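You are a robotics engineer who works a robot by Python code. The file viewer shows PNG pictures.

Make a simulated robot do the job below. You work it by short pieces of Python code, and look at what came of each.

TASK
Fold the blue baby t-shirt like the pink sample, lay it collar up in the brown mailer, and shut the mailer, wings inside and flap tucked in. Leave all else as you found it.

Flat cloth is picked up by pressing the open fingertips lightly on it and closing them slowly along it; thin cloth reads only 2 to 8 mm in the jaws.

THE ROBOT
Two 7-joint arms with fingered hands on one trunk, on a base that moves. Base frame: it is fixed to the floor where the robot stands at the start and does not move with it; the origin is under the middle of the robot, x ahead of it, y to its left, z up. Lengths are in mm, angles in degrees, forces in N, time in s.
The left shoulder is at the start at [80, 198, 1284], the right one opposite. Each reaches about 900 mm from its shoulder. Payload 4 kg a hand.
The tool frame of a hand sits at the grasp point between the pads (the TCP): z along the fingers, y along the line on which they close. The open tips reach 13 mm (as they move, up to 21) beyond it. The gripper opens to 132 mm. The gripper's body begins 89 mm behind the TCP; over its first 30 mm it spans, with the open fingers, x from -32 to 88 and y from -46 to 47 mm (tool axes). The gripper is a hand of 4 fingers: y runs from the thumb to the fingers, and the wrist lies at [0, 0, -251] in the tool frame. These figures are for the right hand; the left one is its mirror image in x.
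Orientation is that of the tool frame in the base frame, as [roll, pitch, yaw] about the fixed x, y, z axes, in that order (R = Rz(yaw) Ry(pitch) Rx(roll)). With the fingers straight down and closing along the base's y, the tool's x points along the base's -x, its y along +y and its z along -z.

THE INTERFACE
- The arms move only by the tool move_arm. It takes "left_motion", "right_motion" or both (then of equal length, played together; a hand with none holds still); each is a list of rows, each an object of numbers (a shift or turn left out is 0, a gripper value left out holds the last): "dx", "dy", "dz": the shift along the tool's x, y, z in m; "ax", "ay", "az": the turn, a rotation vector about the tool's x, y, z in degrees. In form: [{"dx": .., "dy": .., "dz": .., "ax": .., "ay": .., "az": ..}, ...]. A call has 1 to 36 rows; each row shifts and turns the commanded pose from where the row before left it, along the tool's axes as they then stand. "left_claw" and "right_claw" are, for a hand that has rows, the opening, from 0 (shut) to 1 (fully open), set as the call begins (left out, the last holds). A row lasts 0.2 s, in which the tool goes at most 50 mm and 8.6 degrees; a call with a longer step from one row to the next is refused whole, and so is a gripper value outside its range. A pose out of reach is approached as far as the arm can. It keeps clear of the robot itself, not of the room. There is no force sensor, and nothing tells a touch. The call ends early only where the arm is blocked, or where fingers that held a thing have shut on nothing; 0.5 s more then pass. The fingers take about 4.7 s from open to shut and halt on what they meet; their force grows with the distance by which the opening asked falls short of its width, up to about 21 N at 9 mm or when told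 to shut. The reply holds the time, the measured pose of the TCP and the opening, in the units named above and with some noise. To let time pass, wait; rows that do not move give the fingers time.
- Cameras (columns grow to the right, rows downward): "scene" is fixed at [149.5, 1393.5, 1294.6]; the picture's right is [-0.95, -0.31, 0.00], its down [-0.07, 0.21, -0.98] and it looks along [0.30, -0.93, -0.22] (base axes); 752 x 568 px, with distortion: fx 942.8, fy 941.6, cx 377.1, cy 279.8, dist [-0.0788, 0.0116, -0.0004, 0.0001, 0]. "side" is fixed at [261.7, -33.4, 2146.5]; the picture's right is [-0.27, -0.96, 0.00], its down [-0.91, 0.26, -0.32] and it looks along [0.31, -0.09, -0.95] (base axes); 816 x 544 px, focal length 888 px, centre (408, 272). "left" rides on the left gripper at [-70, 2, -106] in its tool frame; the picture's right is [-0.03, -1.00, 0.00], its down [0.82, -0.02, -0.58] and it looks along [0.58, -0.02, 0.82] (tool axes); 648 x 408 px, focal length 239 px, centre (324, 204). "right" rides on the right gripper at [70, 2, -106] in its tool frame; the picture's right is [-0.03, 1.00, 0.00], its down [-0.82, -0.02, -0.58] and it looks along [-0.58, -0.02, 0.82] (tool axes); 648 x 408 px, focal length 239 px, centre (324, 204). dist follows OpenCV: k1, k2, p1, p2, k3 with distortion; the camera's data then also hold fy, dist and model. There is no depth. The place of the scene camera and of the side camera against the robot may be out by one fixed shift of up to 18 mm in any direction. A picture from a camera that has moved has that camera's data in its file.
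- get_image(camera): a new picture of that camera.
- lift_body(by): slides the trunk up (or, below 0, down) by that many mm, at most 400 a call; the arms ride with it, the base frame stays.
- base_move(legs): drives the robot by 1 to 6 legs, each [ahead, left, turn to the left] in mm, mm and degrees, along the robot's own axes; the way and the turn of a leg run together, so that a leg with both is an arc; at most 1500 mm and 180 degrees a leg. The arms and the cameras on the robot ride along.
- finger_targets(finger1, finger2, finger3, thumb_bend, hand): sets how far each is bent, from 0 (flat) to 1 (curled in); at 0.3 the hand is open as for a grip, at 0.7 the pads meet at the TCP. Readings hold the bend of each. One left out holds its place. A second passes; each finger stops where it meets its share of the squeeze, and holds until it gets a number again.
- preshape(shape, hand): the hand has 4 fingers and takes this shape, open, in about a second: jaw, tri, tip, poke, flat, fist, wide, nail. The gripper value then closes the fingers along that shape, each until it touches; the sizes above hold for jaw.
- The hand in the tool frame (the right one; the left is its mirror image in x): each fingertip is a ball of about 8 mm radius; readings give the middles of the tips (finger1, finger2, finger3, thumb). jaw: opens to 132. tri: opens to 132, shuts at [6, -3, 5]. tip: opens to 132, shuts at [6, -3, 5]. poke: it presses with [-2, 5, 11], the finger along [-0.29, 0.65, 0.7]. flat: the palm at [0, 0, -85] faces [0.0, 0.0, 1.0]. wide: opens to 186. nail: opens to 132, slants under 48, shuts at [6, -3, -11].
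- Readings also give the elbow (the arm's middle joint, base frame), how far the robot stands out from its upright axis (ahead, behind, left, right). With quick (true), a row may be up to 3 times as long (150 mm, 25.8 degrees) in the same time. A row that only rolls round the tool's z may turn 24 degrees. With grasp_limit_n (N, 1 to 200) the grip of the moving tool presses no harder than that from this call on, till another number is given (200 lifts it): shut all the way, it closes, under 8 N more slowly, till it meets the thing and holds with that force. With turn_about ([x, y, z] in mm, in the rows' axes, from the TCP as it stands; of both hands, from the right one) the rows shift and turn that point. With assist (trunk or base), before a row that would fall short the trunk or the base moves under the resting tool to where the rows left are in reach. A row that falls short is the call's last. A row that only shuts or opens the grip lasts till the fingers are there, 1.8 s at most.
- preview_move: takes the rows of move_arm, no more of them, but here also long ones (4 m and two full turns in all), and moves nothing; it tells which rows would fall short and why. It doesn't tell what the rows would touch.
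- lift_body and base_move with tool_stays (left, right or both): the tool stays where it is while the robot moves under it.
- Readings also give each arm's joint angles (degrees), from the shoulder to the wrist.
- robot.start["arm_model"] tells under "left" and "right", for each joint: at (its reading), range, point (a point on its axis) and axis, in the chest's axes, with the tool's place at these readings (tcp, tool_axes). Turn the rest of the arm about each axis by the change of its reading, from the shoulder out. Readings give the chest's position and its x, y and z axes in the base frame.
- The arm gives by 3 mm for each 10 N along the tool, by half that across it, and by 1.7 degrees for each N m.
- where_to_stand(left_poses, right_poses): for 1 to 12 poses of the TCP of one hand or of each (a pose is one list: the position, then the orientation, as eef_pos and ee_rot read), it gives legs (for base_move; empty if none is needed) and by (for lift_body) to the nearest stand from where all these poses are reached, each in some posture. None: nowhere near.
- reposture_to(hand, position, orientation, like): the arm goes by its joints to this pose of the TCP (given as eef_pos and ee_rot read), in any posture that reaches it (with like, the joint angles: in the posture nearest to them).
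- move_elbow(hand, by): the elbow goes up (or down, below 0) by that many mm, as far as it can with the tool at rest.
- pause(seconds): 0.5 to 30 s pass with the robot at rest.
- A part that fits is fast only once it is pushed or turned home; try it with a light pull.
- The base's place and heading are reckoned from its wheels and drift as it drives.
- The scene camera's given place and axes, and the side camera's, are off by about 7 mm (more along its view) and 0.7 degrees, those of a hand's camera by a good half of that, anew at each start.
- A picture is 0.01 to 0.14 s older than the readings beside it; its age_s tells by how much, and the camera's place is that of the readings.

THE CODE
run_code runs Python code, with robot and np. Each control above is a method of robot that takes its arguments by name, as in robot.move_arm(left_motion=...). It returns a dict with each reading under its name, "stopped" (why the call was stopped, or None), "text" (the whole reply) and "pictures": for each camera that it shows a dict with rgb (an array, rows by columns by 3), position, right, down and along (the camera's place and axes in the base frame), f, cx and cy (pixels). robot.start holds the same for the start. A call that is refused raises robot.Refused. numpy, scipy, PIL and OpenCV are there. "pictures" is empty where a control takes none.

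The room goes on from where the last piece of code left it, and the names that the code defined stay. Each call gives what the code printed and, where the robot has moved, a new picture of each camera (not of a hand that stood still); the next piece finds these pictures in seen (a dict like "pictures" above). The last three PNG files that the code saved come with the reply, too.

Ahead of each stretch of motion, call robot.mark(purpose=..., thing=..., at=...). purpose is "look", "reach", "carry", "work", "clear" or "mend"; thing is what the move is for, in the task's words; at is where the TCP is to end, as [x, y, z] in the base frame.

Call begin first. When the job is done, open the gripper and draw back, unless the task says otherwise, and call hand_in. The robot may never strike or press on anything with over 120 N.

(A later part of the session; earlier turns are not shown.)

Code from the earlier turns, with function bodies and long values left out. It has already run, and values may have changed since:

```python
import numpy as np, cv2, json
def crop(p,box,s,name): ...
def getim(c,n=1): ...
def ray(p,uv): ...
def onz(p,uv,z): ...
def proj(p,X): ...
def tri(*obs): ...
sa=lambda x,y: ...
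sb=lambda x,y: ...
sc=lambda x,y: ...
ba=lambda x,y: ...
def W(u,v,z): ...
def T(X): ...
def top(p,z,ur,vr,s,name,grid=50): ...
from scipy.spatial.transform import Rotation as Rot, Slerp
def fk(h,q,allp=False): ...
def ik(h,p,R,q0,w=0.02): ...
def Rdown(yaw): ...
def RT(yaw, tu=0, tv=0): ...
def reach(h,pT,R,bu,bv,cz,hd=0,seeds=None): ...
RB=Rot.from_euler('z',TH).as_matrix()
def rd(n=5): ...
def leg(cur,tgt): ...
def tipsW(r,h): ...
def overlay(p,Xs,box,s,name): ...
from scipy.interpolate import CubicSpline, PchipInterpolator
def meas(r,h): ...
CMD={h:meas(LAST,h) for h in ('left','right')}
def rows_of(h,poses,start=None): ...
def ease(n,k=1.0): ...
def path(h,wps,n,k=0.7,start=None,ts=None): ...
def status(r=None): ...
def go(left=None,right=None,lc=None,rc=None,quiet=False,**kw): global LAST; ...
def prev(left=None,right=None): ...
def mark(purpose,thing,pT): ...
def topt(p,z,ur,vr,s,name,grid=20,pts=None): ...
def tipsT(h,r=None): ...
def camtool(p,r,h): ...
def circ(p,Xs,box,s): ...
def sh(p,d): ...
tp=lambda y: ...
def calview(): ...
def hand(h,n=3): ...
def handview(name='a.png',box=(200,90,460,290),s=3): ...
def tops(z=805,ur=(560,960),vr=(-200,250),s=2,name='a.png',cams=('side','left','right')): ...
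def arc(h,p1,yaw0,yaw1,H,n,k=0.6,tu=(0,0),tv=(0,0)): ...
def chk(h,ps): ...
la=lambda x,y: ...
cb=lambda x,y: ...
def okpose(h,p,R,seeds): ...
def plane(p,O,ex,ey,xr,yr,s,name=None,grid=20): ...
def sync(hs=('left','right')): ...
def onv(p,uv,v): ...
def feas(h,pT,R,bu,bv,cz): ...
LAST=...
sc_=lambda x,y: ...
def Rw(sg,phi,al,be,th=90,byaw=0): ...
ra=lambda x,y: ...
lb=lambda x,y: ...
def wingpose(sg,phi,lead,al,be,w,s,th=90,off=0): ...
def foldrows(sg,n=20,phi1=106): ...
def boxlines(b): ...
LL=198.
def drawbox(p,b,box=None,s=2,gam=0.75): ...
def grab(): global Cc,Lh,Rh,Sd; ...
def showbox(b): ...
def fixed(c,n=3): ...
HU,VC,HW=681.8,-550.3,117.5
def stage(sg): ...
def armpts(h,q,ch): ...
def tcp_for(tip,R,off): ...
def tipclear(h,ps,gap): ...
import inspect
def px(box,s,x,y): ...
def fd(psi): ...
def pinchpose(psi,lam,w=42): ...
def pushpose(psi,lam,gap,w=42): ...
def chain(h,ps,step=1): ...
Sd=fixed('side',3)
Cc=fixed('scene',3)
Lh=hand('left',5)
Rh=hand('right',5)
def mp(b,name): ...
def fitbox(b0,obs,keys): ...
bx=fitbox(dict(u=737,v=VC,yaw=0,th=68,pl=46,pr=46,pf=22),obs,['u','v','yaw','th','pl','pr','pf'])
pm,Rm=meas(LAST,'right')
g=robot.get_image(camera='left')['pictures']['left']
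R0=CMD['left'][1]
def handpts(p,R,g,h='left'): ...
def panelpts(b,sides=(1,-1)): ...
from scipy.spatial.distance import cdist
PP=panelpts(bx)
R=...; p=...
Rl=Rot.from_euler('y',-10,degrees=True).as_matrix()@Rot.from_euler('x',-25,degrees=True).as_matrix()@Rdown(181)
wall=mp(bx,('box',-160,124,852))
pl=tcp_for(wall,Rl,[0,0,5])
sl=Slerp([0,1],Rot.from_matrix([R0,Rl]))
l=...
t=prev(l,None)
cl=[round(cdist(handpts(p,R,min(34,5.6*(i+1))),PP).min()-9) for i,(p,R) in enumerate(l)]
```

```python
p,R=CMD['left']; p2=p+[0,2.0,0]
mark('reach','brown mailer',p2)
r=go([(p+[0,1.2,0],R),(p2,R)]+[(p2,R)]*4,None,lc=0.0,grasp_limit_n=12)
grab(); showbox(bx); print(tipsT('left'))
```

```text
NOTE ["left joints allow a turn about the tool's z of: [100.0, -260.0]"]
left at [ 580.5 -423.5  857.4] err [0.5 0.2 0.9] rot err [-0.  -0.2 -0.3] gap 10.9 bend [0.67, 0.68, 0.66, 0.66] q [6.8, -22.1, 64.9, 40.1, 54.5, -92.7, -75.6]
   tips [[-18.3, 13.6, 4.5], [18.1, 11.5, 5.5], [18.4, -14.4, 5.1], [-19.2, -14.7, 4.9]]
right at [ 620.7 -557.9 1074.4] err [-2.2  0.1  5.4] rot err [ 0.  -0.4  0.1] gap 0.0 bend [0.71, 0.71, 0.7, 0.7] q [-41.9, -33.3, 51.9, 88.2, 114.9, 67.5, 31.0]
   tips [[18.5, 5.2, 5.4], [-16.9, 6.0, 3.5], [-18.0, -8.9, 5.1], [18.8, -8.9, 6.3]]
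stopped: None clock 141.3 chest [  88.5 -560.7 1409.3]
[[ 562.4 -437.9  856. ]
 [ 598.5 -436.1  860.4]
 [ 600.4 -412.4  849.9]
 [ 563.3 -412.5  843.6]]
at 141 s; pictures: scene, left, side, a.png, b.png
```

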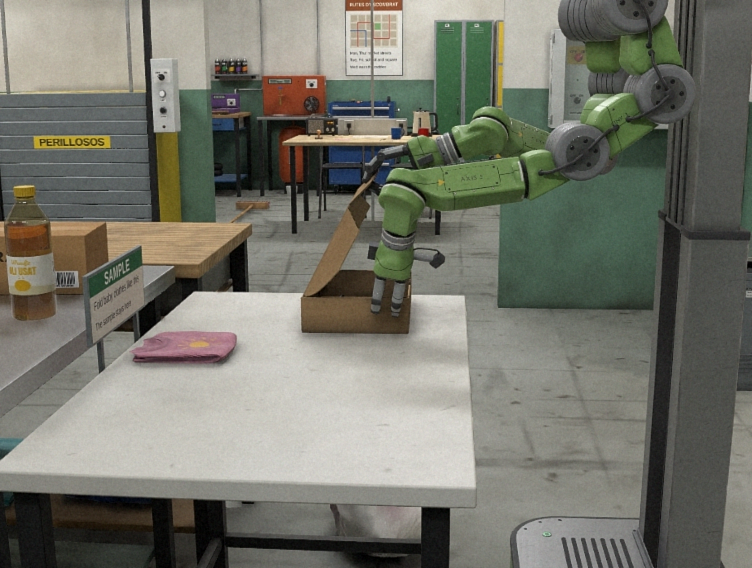

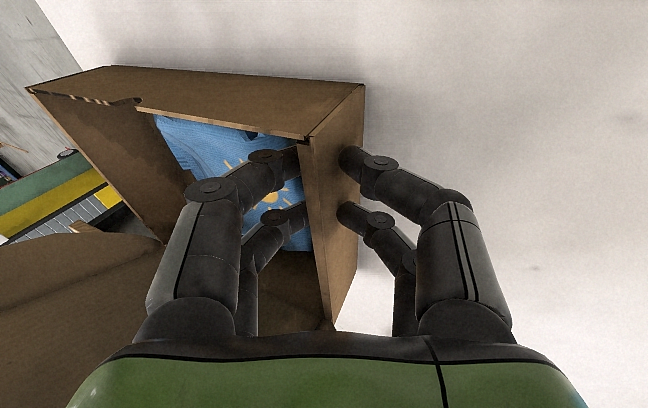

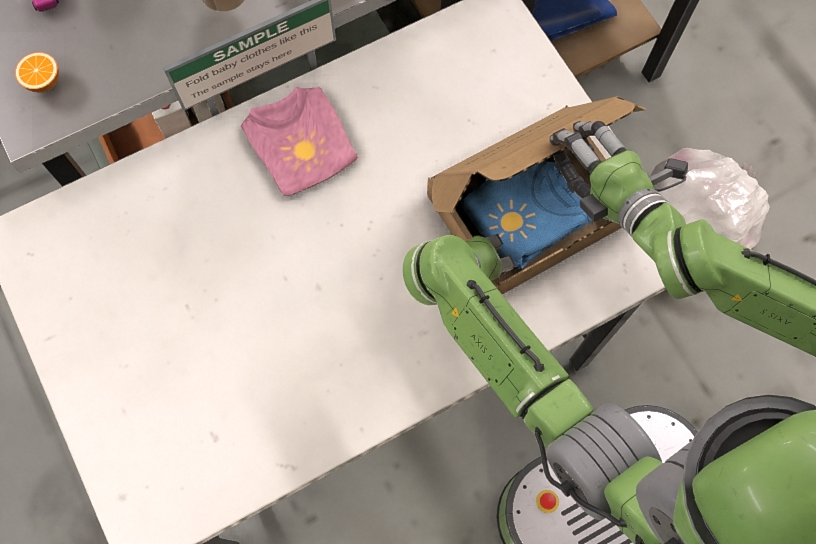

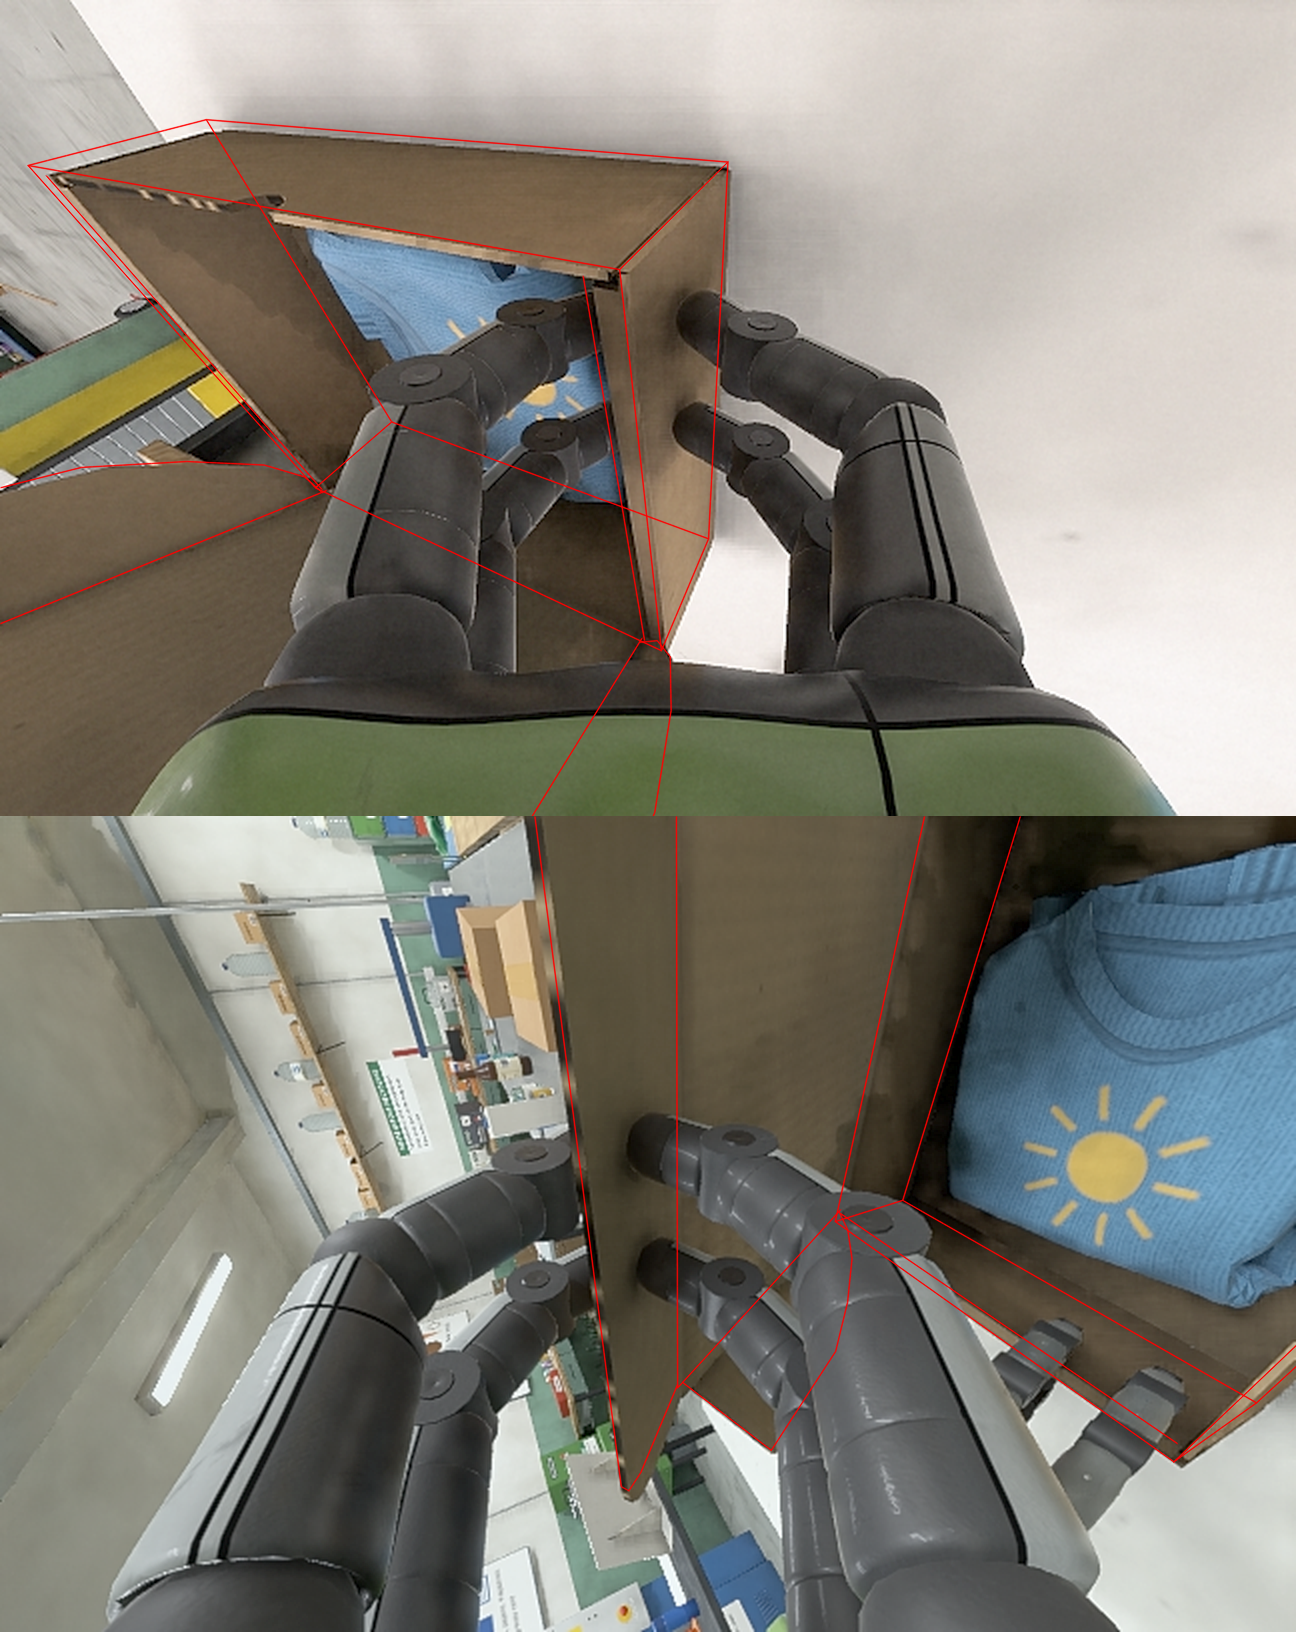

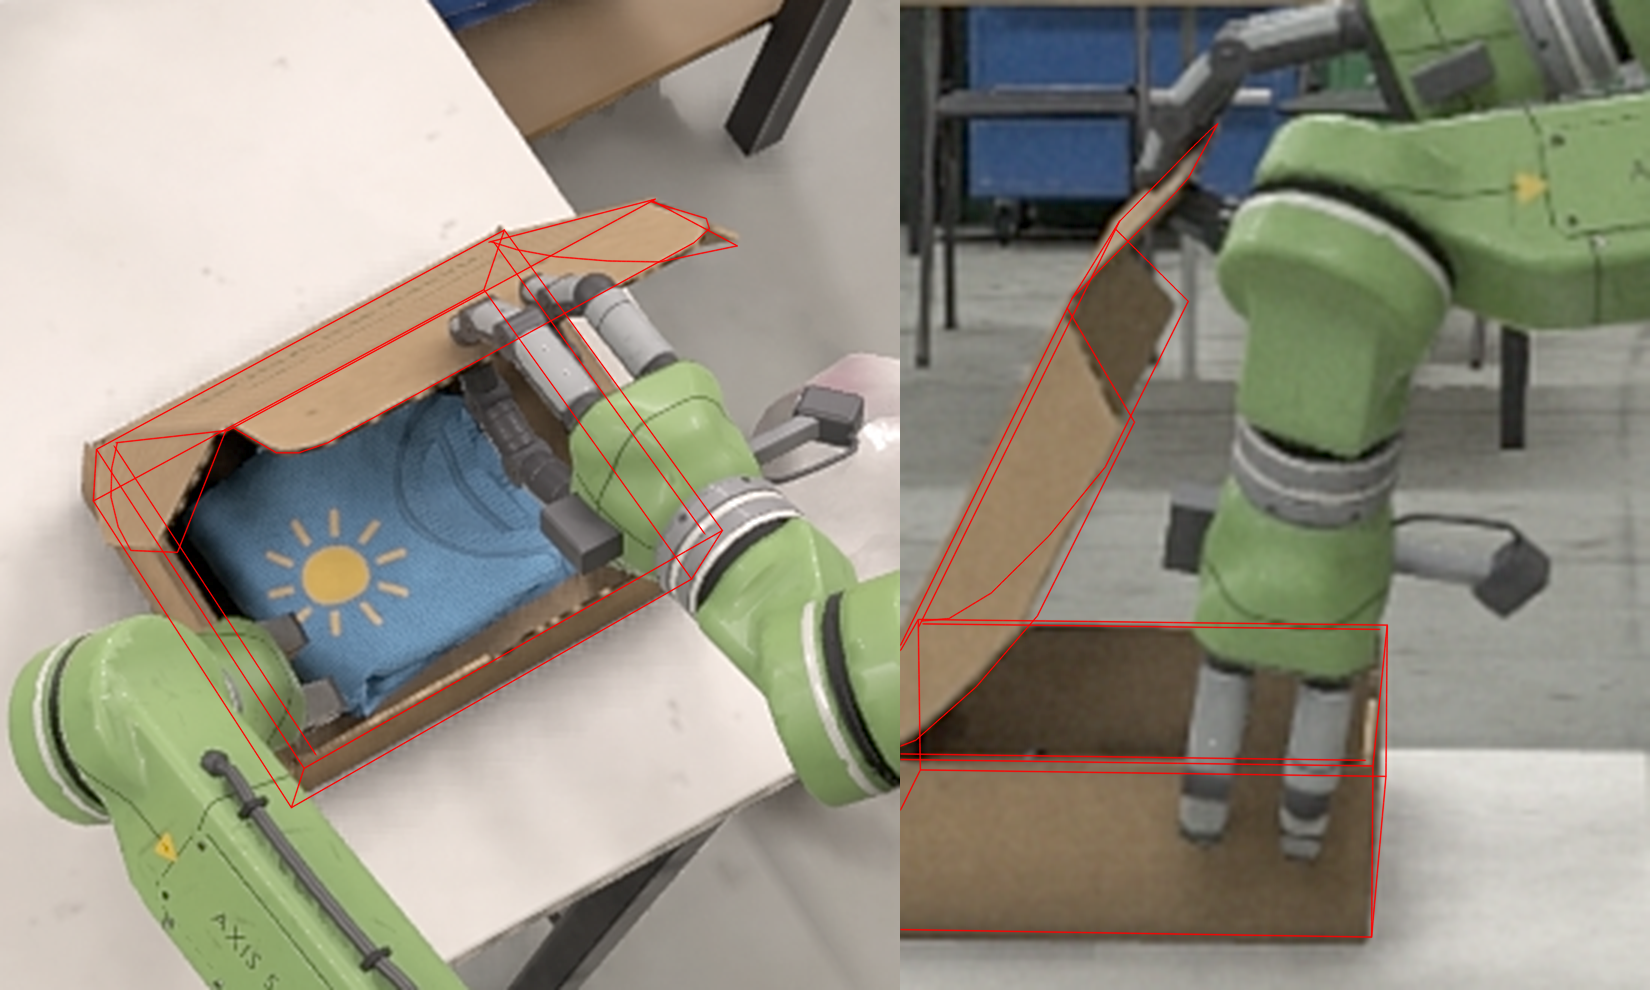

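```python
b0=dict(bx,u=746.5,v=-546.5,yaw=1.8,th=63.2,pf=17.7)
def bframe(b): return np.array([b['u'],b['v'],0.]),Rot.from_euler('z',b['yaw'],degrees=True).as_matrix()
O0,Z0=bframe(b0); pL0,RL0=CMD['left']; pR0,RR0=CMD['right']
N=17
tb=np.r_[ease(12,0.8),np.ones(N-12)]
aa=PchipInterpolator([0,5,9,13,17],[44.5,45,53,74,92])(np.arange(1,N+1))
ll=PchipInterpolator([0,5,9,13,17],[66,66,71,76,77])(np.arange(1,N+1))
l=[];r_=[]
g0=tcp_for(mp(b0,('flap',-9.5,42)),RR0,[0,-1.8,5]); e0=pR0-g0; print('geom',g0,'e0',e0)
for i in range(N):
    t=tb[i]; b=dict(b0,u=746.5+(690-746.5)*t,v=-546.5-2*t,yaw=1.8*(1-t),th=63.2+(90.5-63.2)*t); b['pf']=aa[i]-(90-b['th'])
    O,Z=bframe(b); l.append((O+Z@Z0.T@(pL0-O0),Z@Z0.T@RL0))
    R=RT(90,-ll[i]); k=max(0,1-(i+1)/3.)
    r_.append((tcp_for(mp(b,('flap',-9.5,42)),R,[0,-1.8,5])+k*e0+(1-k)*np.array([0,0,-1.2]),R))
    print(i,l[-1][0],r_[-1][0],round(b['th']),round(b['pf']))
b1=b
chk('left',l); chk('right',r_); t=prev(l,r_); chain('left',l,8); chain('right',r_,8)
```

```text
geom [ 622.8 -559.7 1075.1] e0 [ 0.1  1.7 -6. ]
0 [ 578.3 -423.6  856.5] [ 623.8 -558.4 1072. ] 64 19
1 [ 575.2 -423.4  856.5] [ 625.4 -558.8 1076. ] 66 20
2 [ 570.8 -423.2  856.5] [ 627.8 -559.  1080.6] 68 23
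3 [ 565.6 -422.9  856.5] [ 630.9 -558.7 1083.8] 71 26
4 [ 559.8 -422.5  856.5] [ 634.4 -558.4 1086.9] 74 29
5 [ 553.7 -422.1  856.5] [ 637.9 -558.2 1089.2] 77 33
6 [ 547.6 -421.8  856.5] [ 641.1 -558.  1090.3] 80 38
7 [ 541.9 -421.4  856.5] [ 643.9 -557.9 1090.3] 83 43
8 [ 536.7 -421.1  856.5] [ 646.3 -557.9 1089.5] 86 49
9 [ 532.3 -420.9  856.5] [ 647.7 -557.9 1087.3] 88 55
10 [ 529.2 -420.7  856.5] [ 647.9 -558.  1083.8] 90 62
11 [ 527.5 -420.6  856.5] [ 647.3 -558.  1079.7] 90 69
12 [ 527.5 -420.6  856.5] [ 646.1 -558.  1075.8] 90 74
13 [ 527.5 -420.6  856.5] [ 645.2 -558.  1072.4] 90 79
14 [ 527.5 -420.6  856.5] [ 644.7 -558.  1069. ] 90 84
15 [ 527.5 -420.6  856.5] [ 644.5 -558.  1065.8] 90 88
16 [ 527.5 -420.6  856.5] [ 644.5 -558.  1062.7] 90 92
left 17 max step 6.1 max turn 0.2
right 17 max step 5.2 max turn 1.6
preview: every row is in reach
left fingertips at the last pose, as now bent (base frame): [[595.0, -305.0, 855.0], [630.0, -296.0, 860.0], [627.0, -272.0, 849.0], [591.0, -281.0, 843.0]]
right fingertips at the last pose, as now bent (base frame): [[763.0, -411.0, 1057.0], [753.0, -376.0, 1057.0], [758.0, -375.0, 1071.0], [767.0, -410.0, 1071.0]]
0 [  6.9 -22.5  65.   40.2  54.3 -92.6 -75.2] 0.0 elbow [ 242.8 -353.2 1154.9] wrist [ 538.9 -317.5 1080.5]
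8 [  8.3 -32.8  69.1  46.6  55.2 -94.4 -76.9] 0.0 elbow [ 204.5 -356.9 1154.3] wrist [ 499.9 -314.  1080.5]
16 [  8.6 -35.   69.8  48.   55.4 -94.7 -77.4] 0.0 elbow [ 196.3 -357.9 1154.6] wrist [ 491.3 -313.3 1080.5]
0 [-41.3 -32.6  51.9  87.4 115.9  67.2  30.4] 0.0 elbow [ 166.8 -758.  1121.3] wrist [ 394.5 -558.4 1174.1]
8 [-39.6 -29.5  50.   86.  114.2  61.7  33.5] 0.0 elbow [ 175.5 -750.8 1118.7] wrist [ 409.  -557.9 1171.2]
16 [-40.7 -27.5  41.7  84.8 103.9  53.7  49.2] 0.0 elbow [ 166.8 -758.  1106.6] wrist [ 399.9 -558.  1119.2]
at 141 s; pictures: scene, side
```

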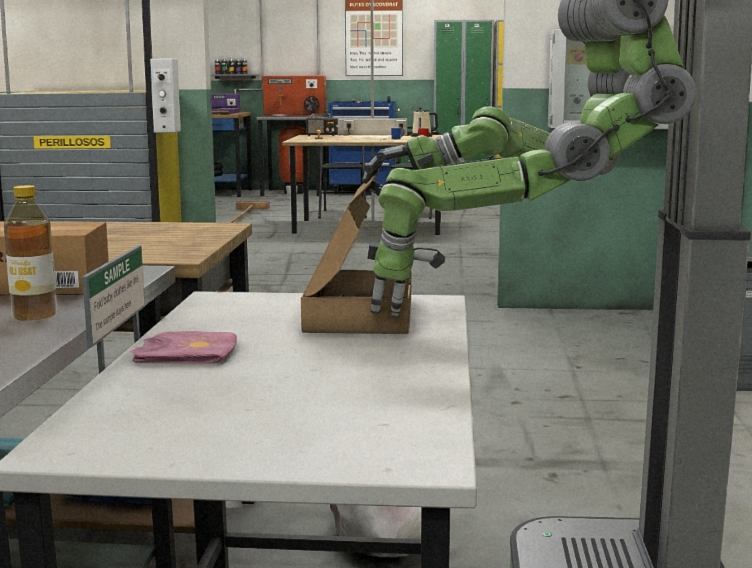

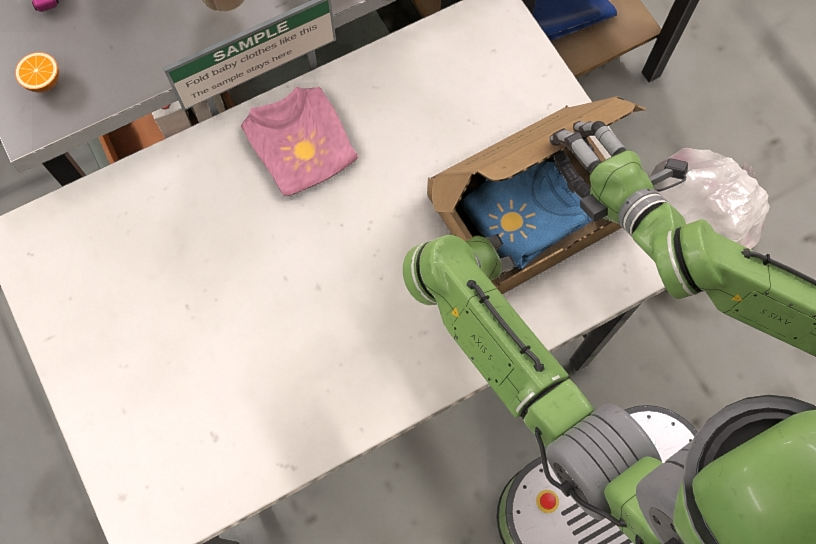

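```python
mark('mend','brown mailer',l[10][0])
r=go(l[:11],r_[:11])
grab(); showbox(dict(b1,u=691.7,th=89.7,pf=62))
```

```text
Traceback (most recent call last):
  File "code76", line 1, in <module>
    mark('mend','brown mailer',l[10][0])
    ~~~~^^^^^^^^^^^^^^^^^^^^^^^^^^^^^^^^
  File "code10", line 52, in mark
    def mark(purpose,thing,pT): robot.mark(purpose=purpose,thing=thing,at=[float(x) for x in W(*pT)])
                                                                           ~~~~~^^^
TypeError: only length-1 arrays can be converted to Python scalars
at 141 s; pictures: none, as the robot has not moved
```

```python
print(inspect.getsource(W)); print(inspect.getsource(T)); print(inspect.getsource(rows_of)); print(l[10][0], W(1,2,3))
import re
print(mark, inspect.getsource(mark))
```

```text
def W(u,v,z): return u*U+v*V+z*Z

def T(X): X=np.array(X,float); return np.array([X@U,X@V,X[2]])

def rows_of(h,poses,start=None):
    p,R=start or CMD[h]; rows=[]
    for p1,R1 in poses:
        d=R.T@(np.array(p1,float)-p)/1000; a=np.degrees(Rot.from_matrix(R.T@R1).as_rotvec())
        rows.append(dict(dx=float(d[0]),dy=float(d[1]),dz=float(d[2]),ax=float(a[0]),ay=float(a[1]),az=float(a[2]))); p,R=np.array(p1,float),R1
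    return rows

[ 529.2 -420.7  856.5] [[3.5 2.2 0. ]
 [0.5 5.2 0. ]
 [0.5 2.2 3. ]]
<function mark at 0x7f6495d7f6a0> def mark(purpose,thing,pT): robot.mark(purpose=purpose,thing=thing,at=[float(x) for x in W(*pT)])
at 141 s; pictures: none, as the robot has not moved
```

```python
Z=np.array([0,0,1.])
import types
used={}
for n,f in list(globals().items()):
    if isinstance(f,types.FunctionType) and f.__globals__ is globals():
        for g_ in f.__code__.co_names:
            if g_ in globals() and not callable(globals()[g_]) and not isinstance(globals()[g_],types.ModuleType): used.setdefault(g_,[]).append(n)
print(used)
assert np.allclose(T(W(1,2,3)),[1,2,3]) and np.allclose(RB@np.array([1,2,3.]),W(1,2,3))
mark('mend','brown mailer',l[10][0])
r=go(l[:11],r_[:11])
grab(); showbox(dict(b1,u=691.7,th=89.7,pf=62))
```

```text
{'robot': ['getim', 'rd', 'go', 'prev', 'mark', 'calview'], 'U': ['W', 'T', 'top'], 'V': ['W', 'T', 'top'], 'Z': ['W', 'top'], 'AM': ['fk', 'ik', 'reach'], 'x': ['ik', 'fitbox'], 'OFFS': ['fixed'], 'RB': ['meas', 'plane', 'drawbox'], 'CMD': ['rows_of', 'path', 'status', 'go', 'arc', 'sync'], 'r_': ['path'], 'LAST': ['status', 'go', 'tipsT', 'sync', 'chain'], 'L0': ['calview'], 'L2': ['calview'], 'R0': ['calview'], 'R2': ['calview'], 'HC': ['calview', 'hand'], 'SEED': ['feas'], 'c': ['rot'], 's': ['rot'], 'HW': ['wingpose', 'boxlines', 'mp'], 'HU': ['wingpose'], 'VC': ['wingpose'], 'HZ': ['wingpose', 'boxlines', 'mp'], 'LL': ['boxlines', 'mp'], 'Lh': ['grab', 'showbox', 'f'], 'Rh': ['grab', 'showbox', 'f'], 'Sd': ['grab', 'showbox', 'f'], 'Cc': ['grab', 'showbox', 'f'], 'CU': ['pinchpose', 'pushpose'], 'VF': ['pinchpose', 'pushpose'], 'CZ': ['pinchpose', 'pushpose'], 'ch': ['chain']}
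NOTE ["left joints allow a turn about the tool's z of: [100.0, -100.0]", "right joints allow a turn about the tool's z of: [140.0, -230.0]"]
left at [ 533. -422.  858.] err [ 3.8 -1.4  1.5] rot err [-0.  -0.4  0.5] gap 8.9 bend [0.67, 0.68, 0.68, 0.68] q [8.2, -34.6, 69.6, 48.2, 55.2, -94.1, -77.0]
   tips [[-18.3, 13.6, 4.5], [17.9, 11.2, 4.8], [18.0, -11.8, 4.4], [-18.2, -9.2, 4.2]]
right at [ 646.3 -555.  1089.9] err [-1.7  3.   6.1] rot err [ 0.1 -0.3  0.6] gap 0.0 bend [0.71, 0.71, 0.7, 0.7] q [-40.3, -29.4, 47.5, 86.8, 110.6, 58.4, 38.6]
   tips [[18.5, 5.2, 5.4], [-16.9, 6.0, 3.5], [-17.9, -8.0, 4.3], [18.8, -8.9, 6.3]]
stopped: None clock 144.1 chest [  89.5 -560.4 1409.3]
at 144 s; pictures: scene, right, left, side, a.png, b.png
```

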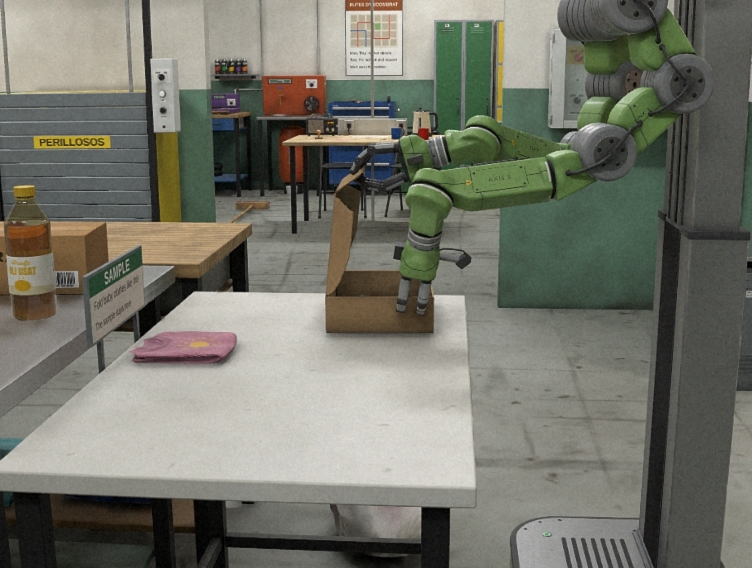

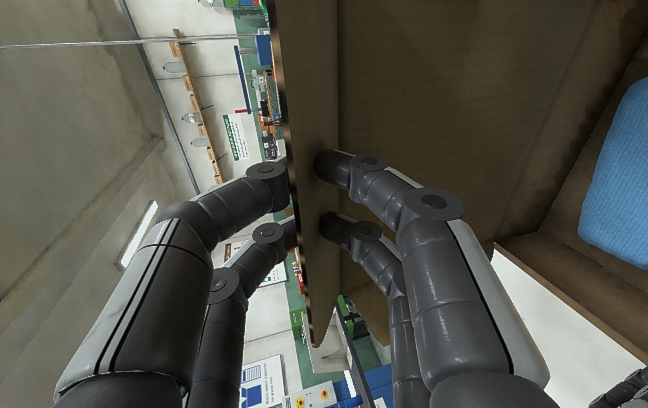

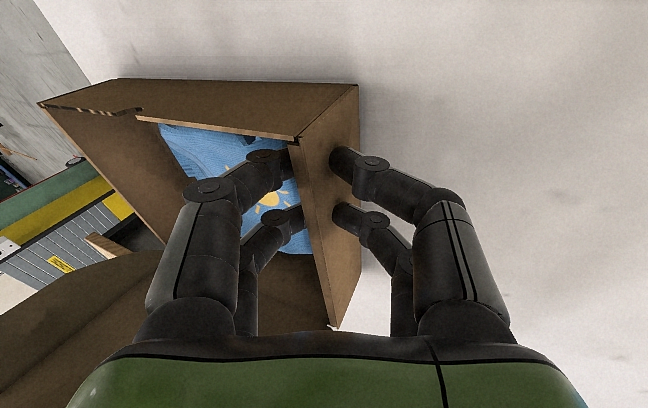

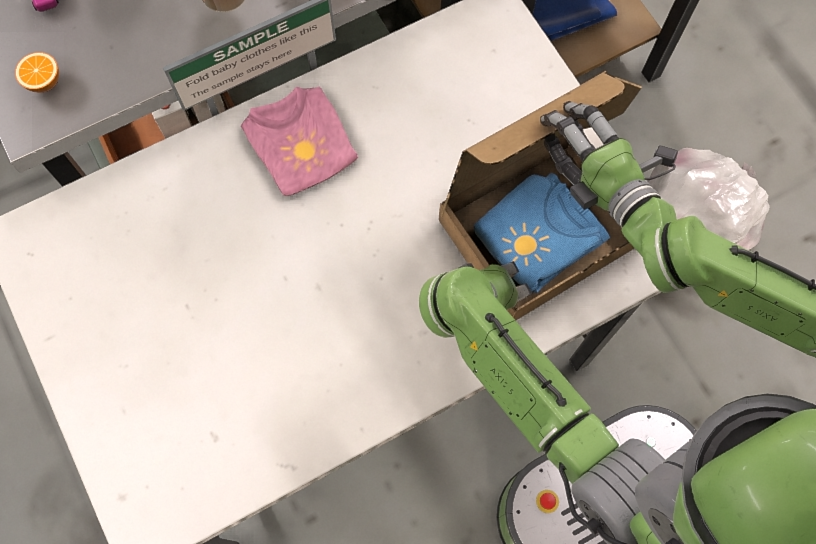

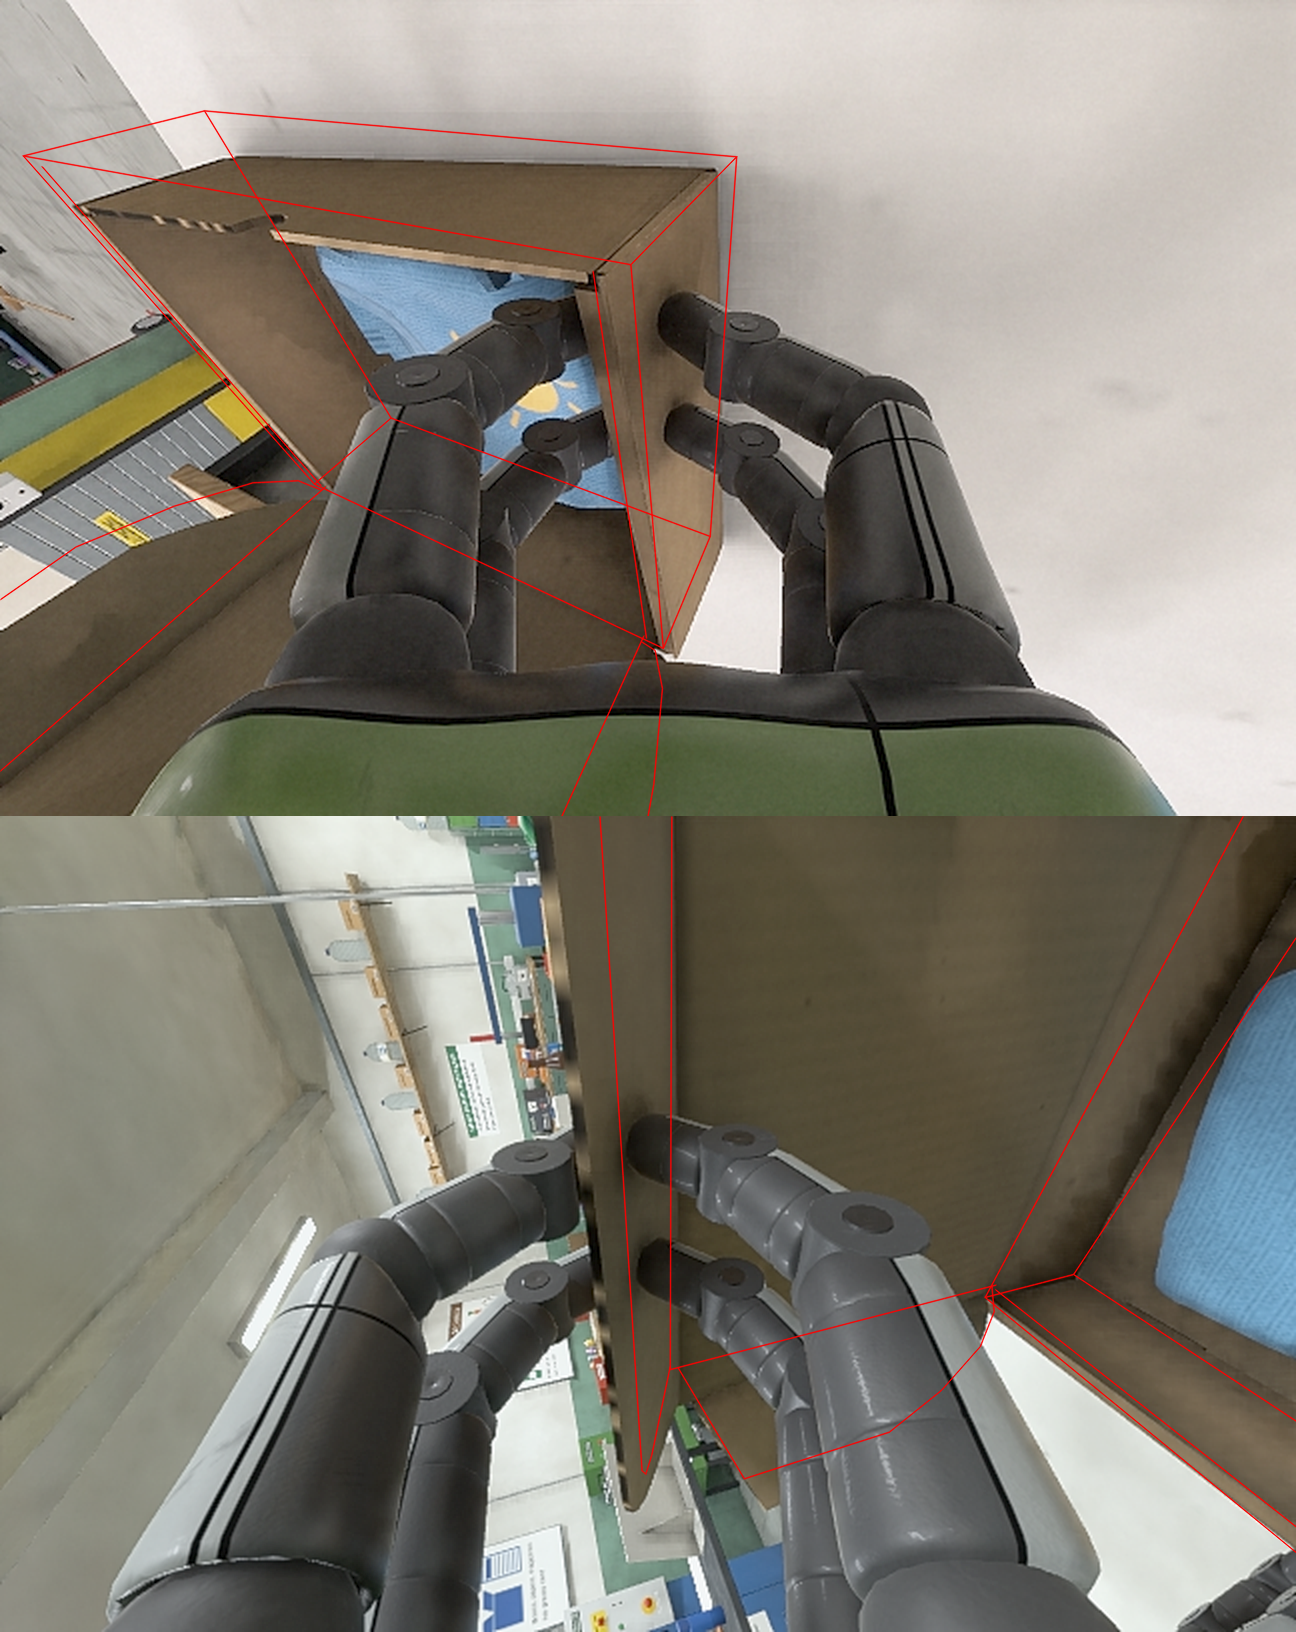

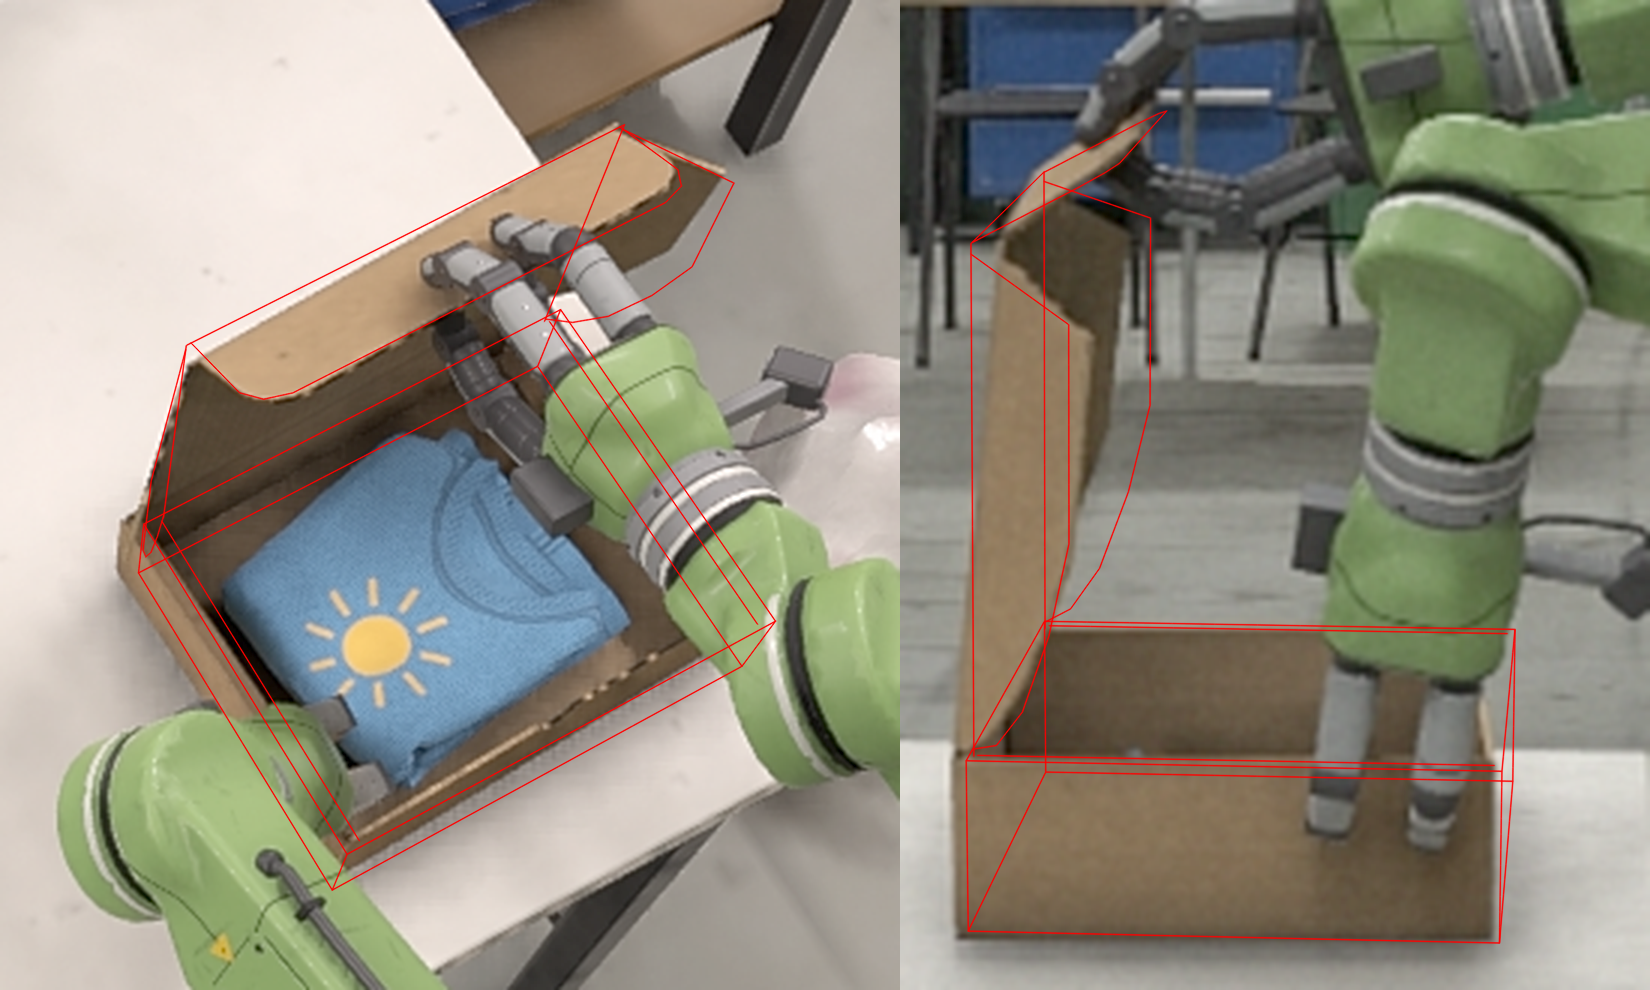

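```python
crop(Lh,(0,50,400,350),3,'a.png'); crop(Sd,(420,60,680,330),4,'c.png'); crop(Cc,(315,155,455,345),6,'b.png')
```

```text
at 144 s; pictures: a.png, c.png, b.png
```

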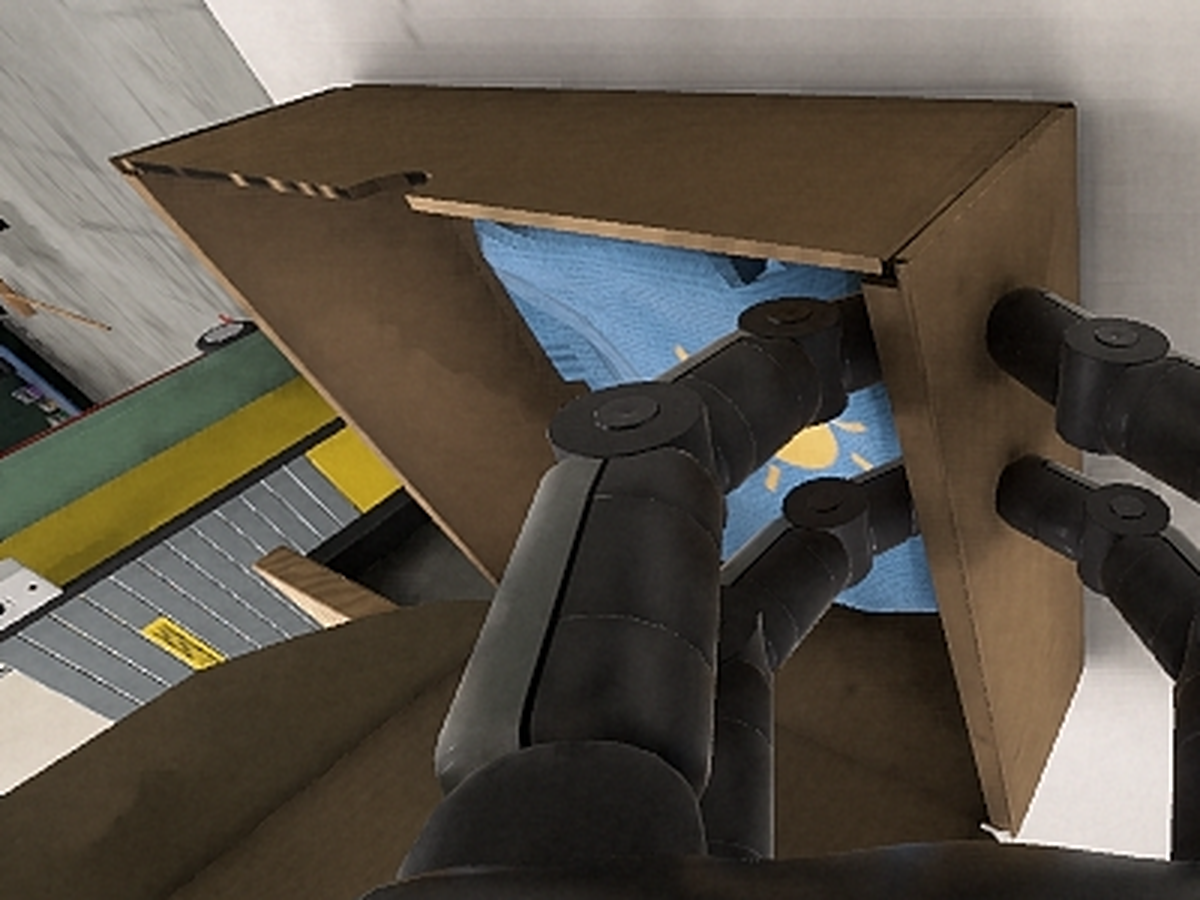

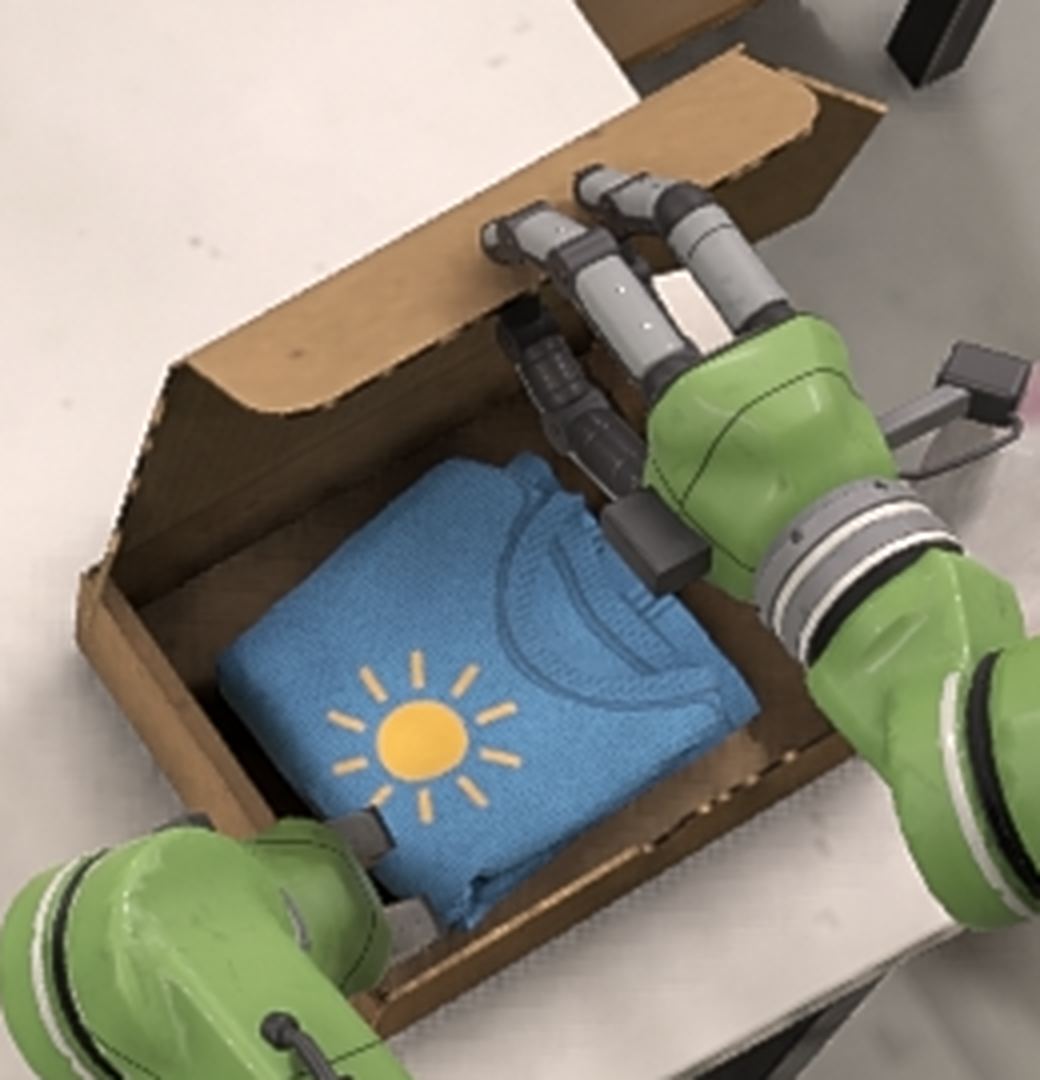

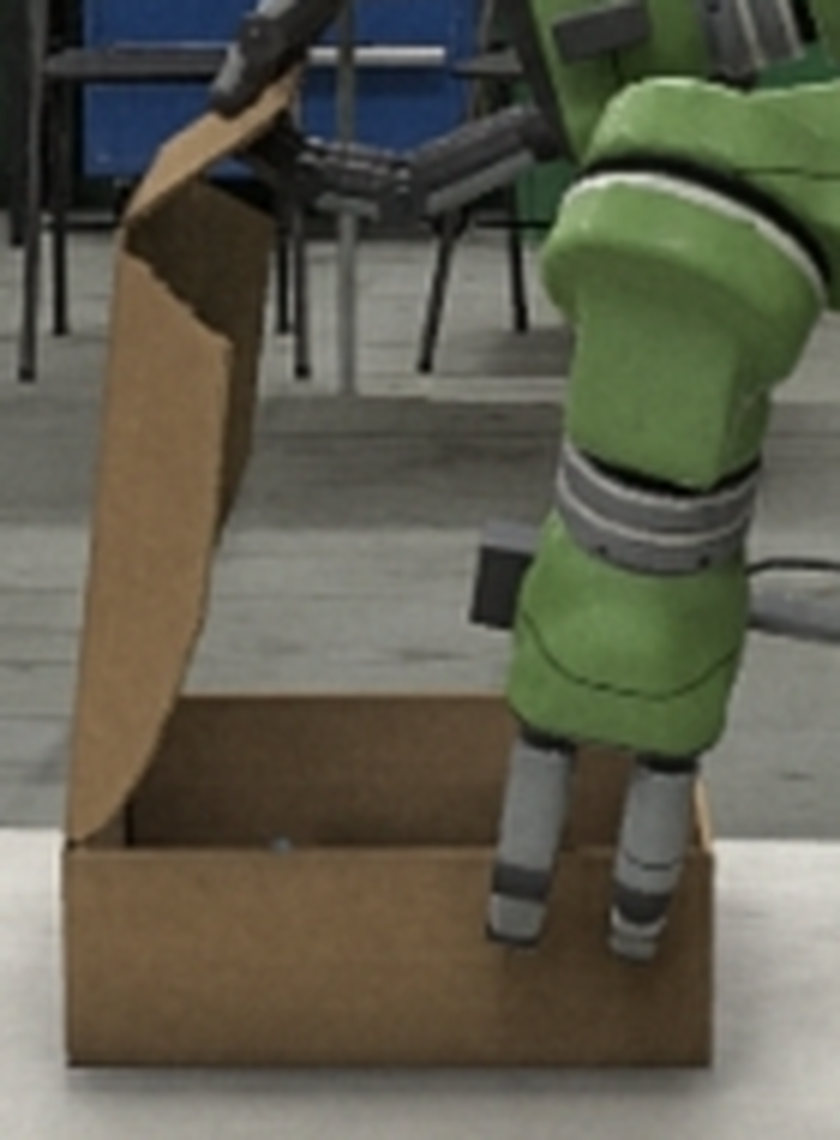

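```python
bl=(0,50,400,350); bs=(420,60,680,330); bc=(315,155,455,345)
obs=[(Lh,('box',-202.5,128.5,869),px(bl,3,897,258)),(Lh,('box',-202.5,128.5,801.5),px(bl,3,1074,101)),(Lh,('box',-202.5,-128.5,869),px(bl,3,110,160)),(Lh,('box',-202.5,-128.5,801.5),px(bl,3,352,83)),
(Lh,('box',1.5,128.5,869),px(bl,3,1014,836)),(Lh,('box',1.5,128.5,801.5),px(bl,3,1084,668)),
(Sd,('lid',-HW,LL),px(bs,4,741,45)),(Sd,('lid',HW,LL),px(bs,4,183,361)),(Sd,('wing',-1,58,174),px(bs,4,886,107)),(Sd,[('flap',97,61),('flap',-97,61)],px(bs,4,400,365)),(Sd,[('flap',97,61),('flap',-97,61)],px(bs,4,760,158)),
(Cc,('lid',HW,LL),px(bc,6,122,222)),(Cc,('wing',1,58,174),px(bc,6,231,345)),(Cc,('wing',-1,58,174),px(bc,6,274,218)),(Cc,('box',1.5,128.5,869),px(bc,6,63,848)),(Cc,('box',-202.5,128.5,869),px(bc,6,713,851)),
(Rh,[('flap',97,61),('flap',-97,61)],(277.5,72)),(Rh,[('flap',97,61),('flap',-97,61)],(302,272)),(Rh,[('flap',97,0),('flap',-97,0)],(337,40))]
bx=fitbox(dict(u=700,v=-545,yaw=3,th=83,pl=46,pr=46,pf=45),obs,['u','v','yaw','th','pl','pr','pf'])
showbox(bx)
pm,Rm=meas(LAST,'right'); mid=pm+Rm@[0,-1.5,5]; cr=mp(bx,('flap',-10,0)); print('pinch',mid,'crease',cr,'w',np.linalg.norm((mid-cr)[[0,2]]),'abs',np.degrees(np.arctan2(cr[0]-mid[0],mid[2]-cr[2])), 'lam',np.degrees(np.arctan2(Rm[0,2],-Rm[2,2])))
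```

```text
{'u': 702.8, 'v': -542.5, 'yaw': 3.7, 'th': 84.9, 'pl': 38.8, 'pr': 40.9, 'pf': 47.1} res [ 1.3  1.  -1.9 -0.1 -5.4  0.4 -5.   0.5 -0.6 -0.6 -1.3 -1.1 -0.8  1.4 -1.4  4.7 -1.2  0.  -0.5 -2.   0.9  2.9  0.   0.5 -0.1 -0.6  1.3  1.9  0.3  1.9 -0.1
  1.1  0.3]
pinch [ 651.5 -554.9 1090. ] crease [ 685.9 -553.6 1065.2] w 42.384343411848704 abs 54.24540892637777 lam 74.19912211257108
at 144 s; pictures: a.png, b.png
```

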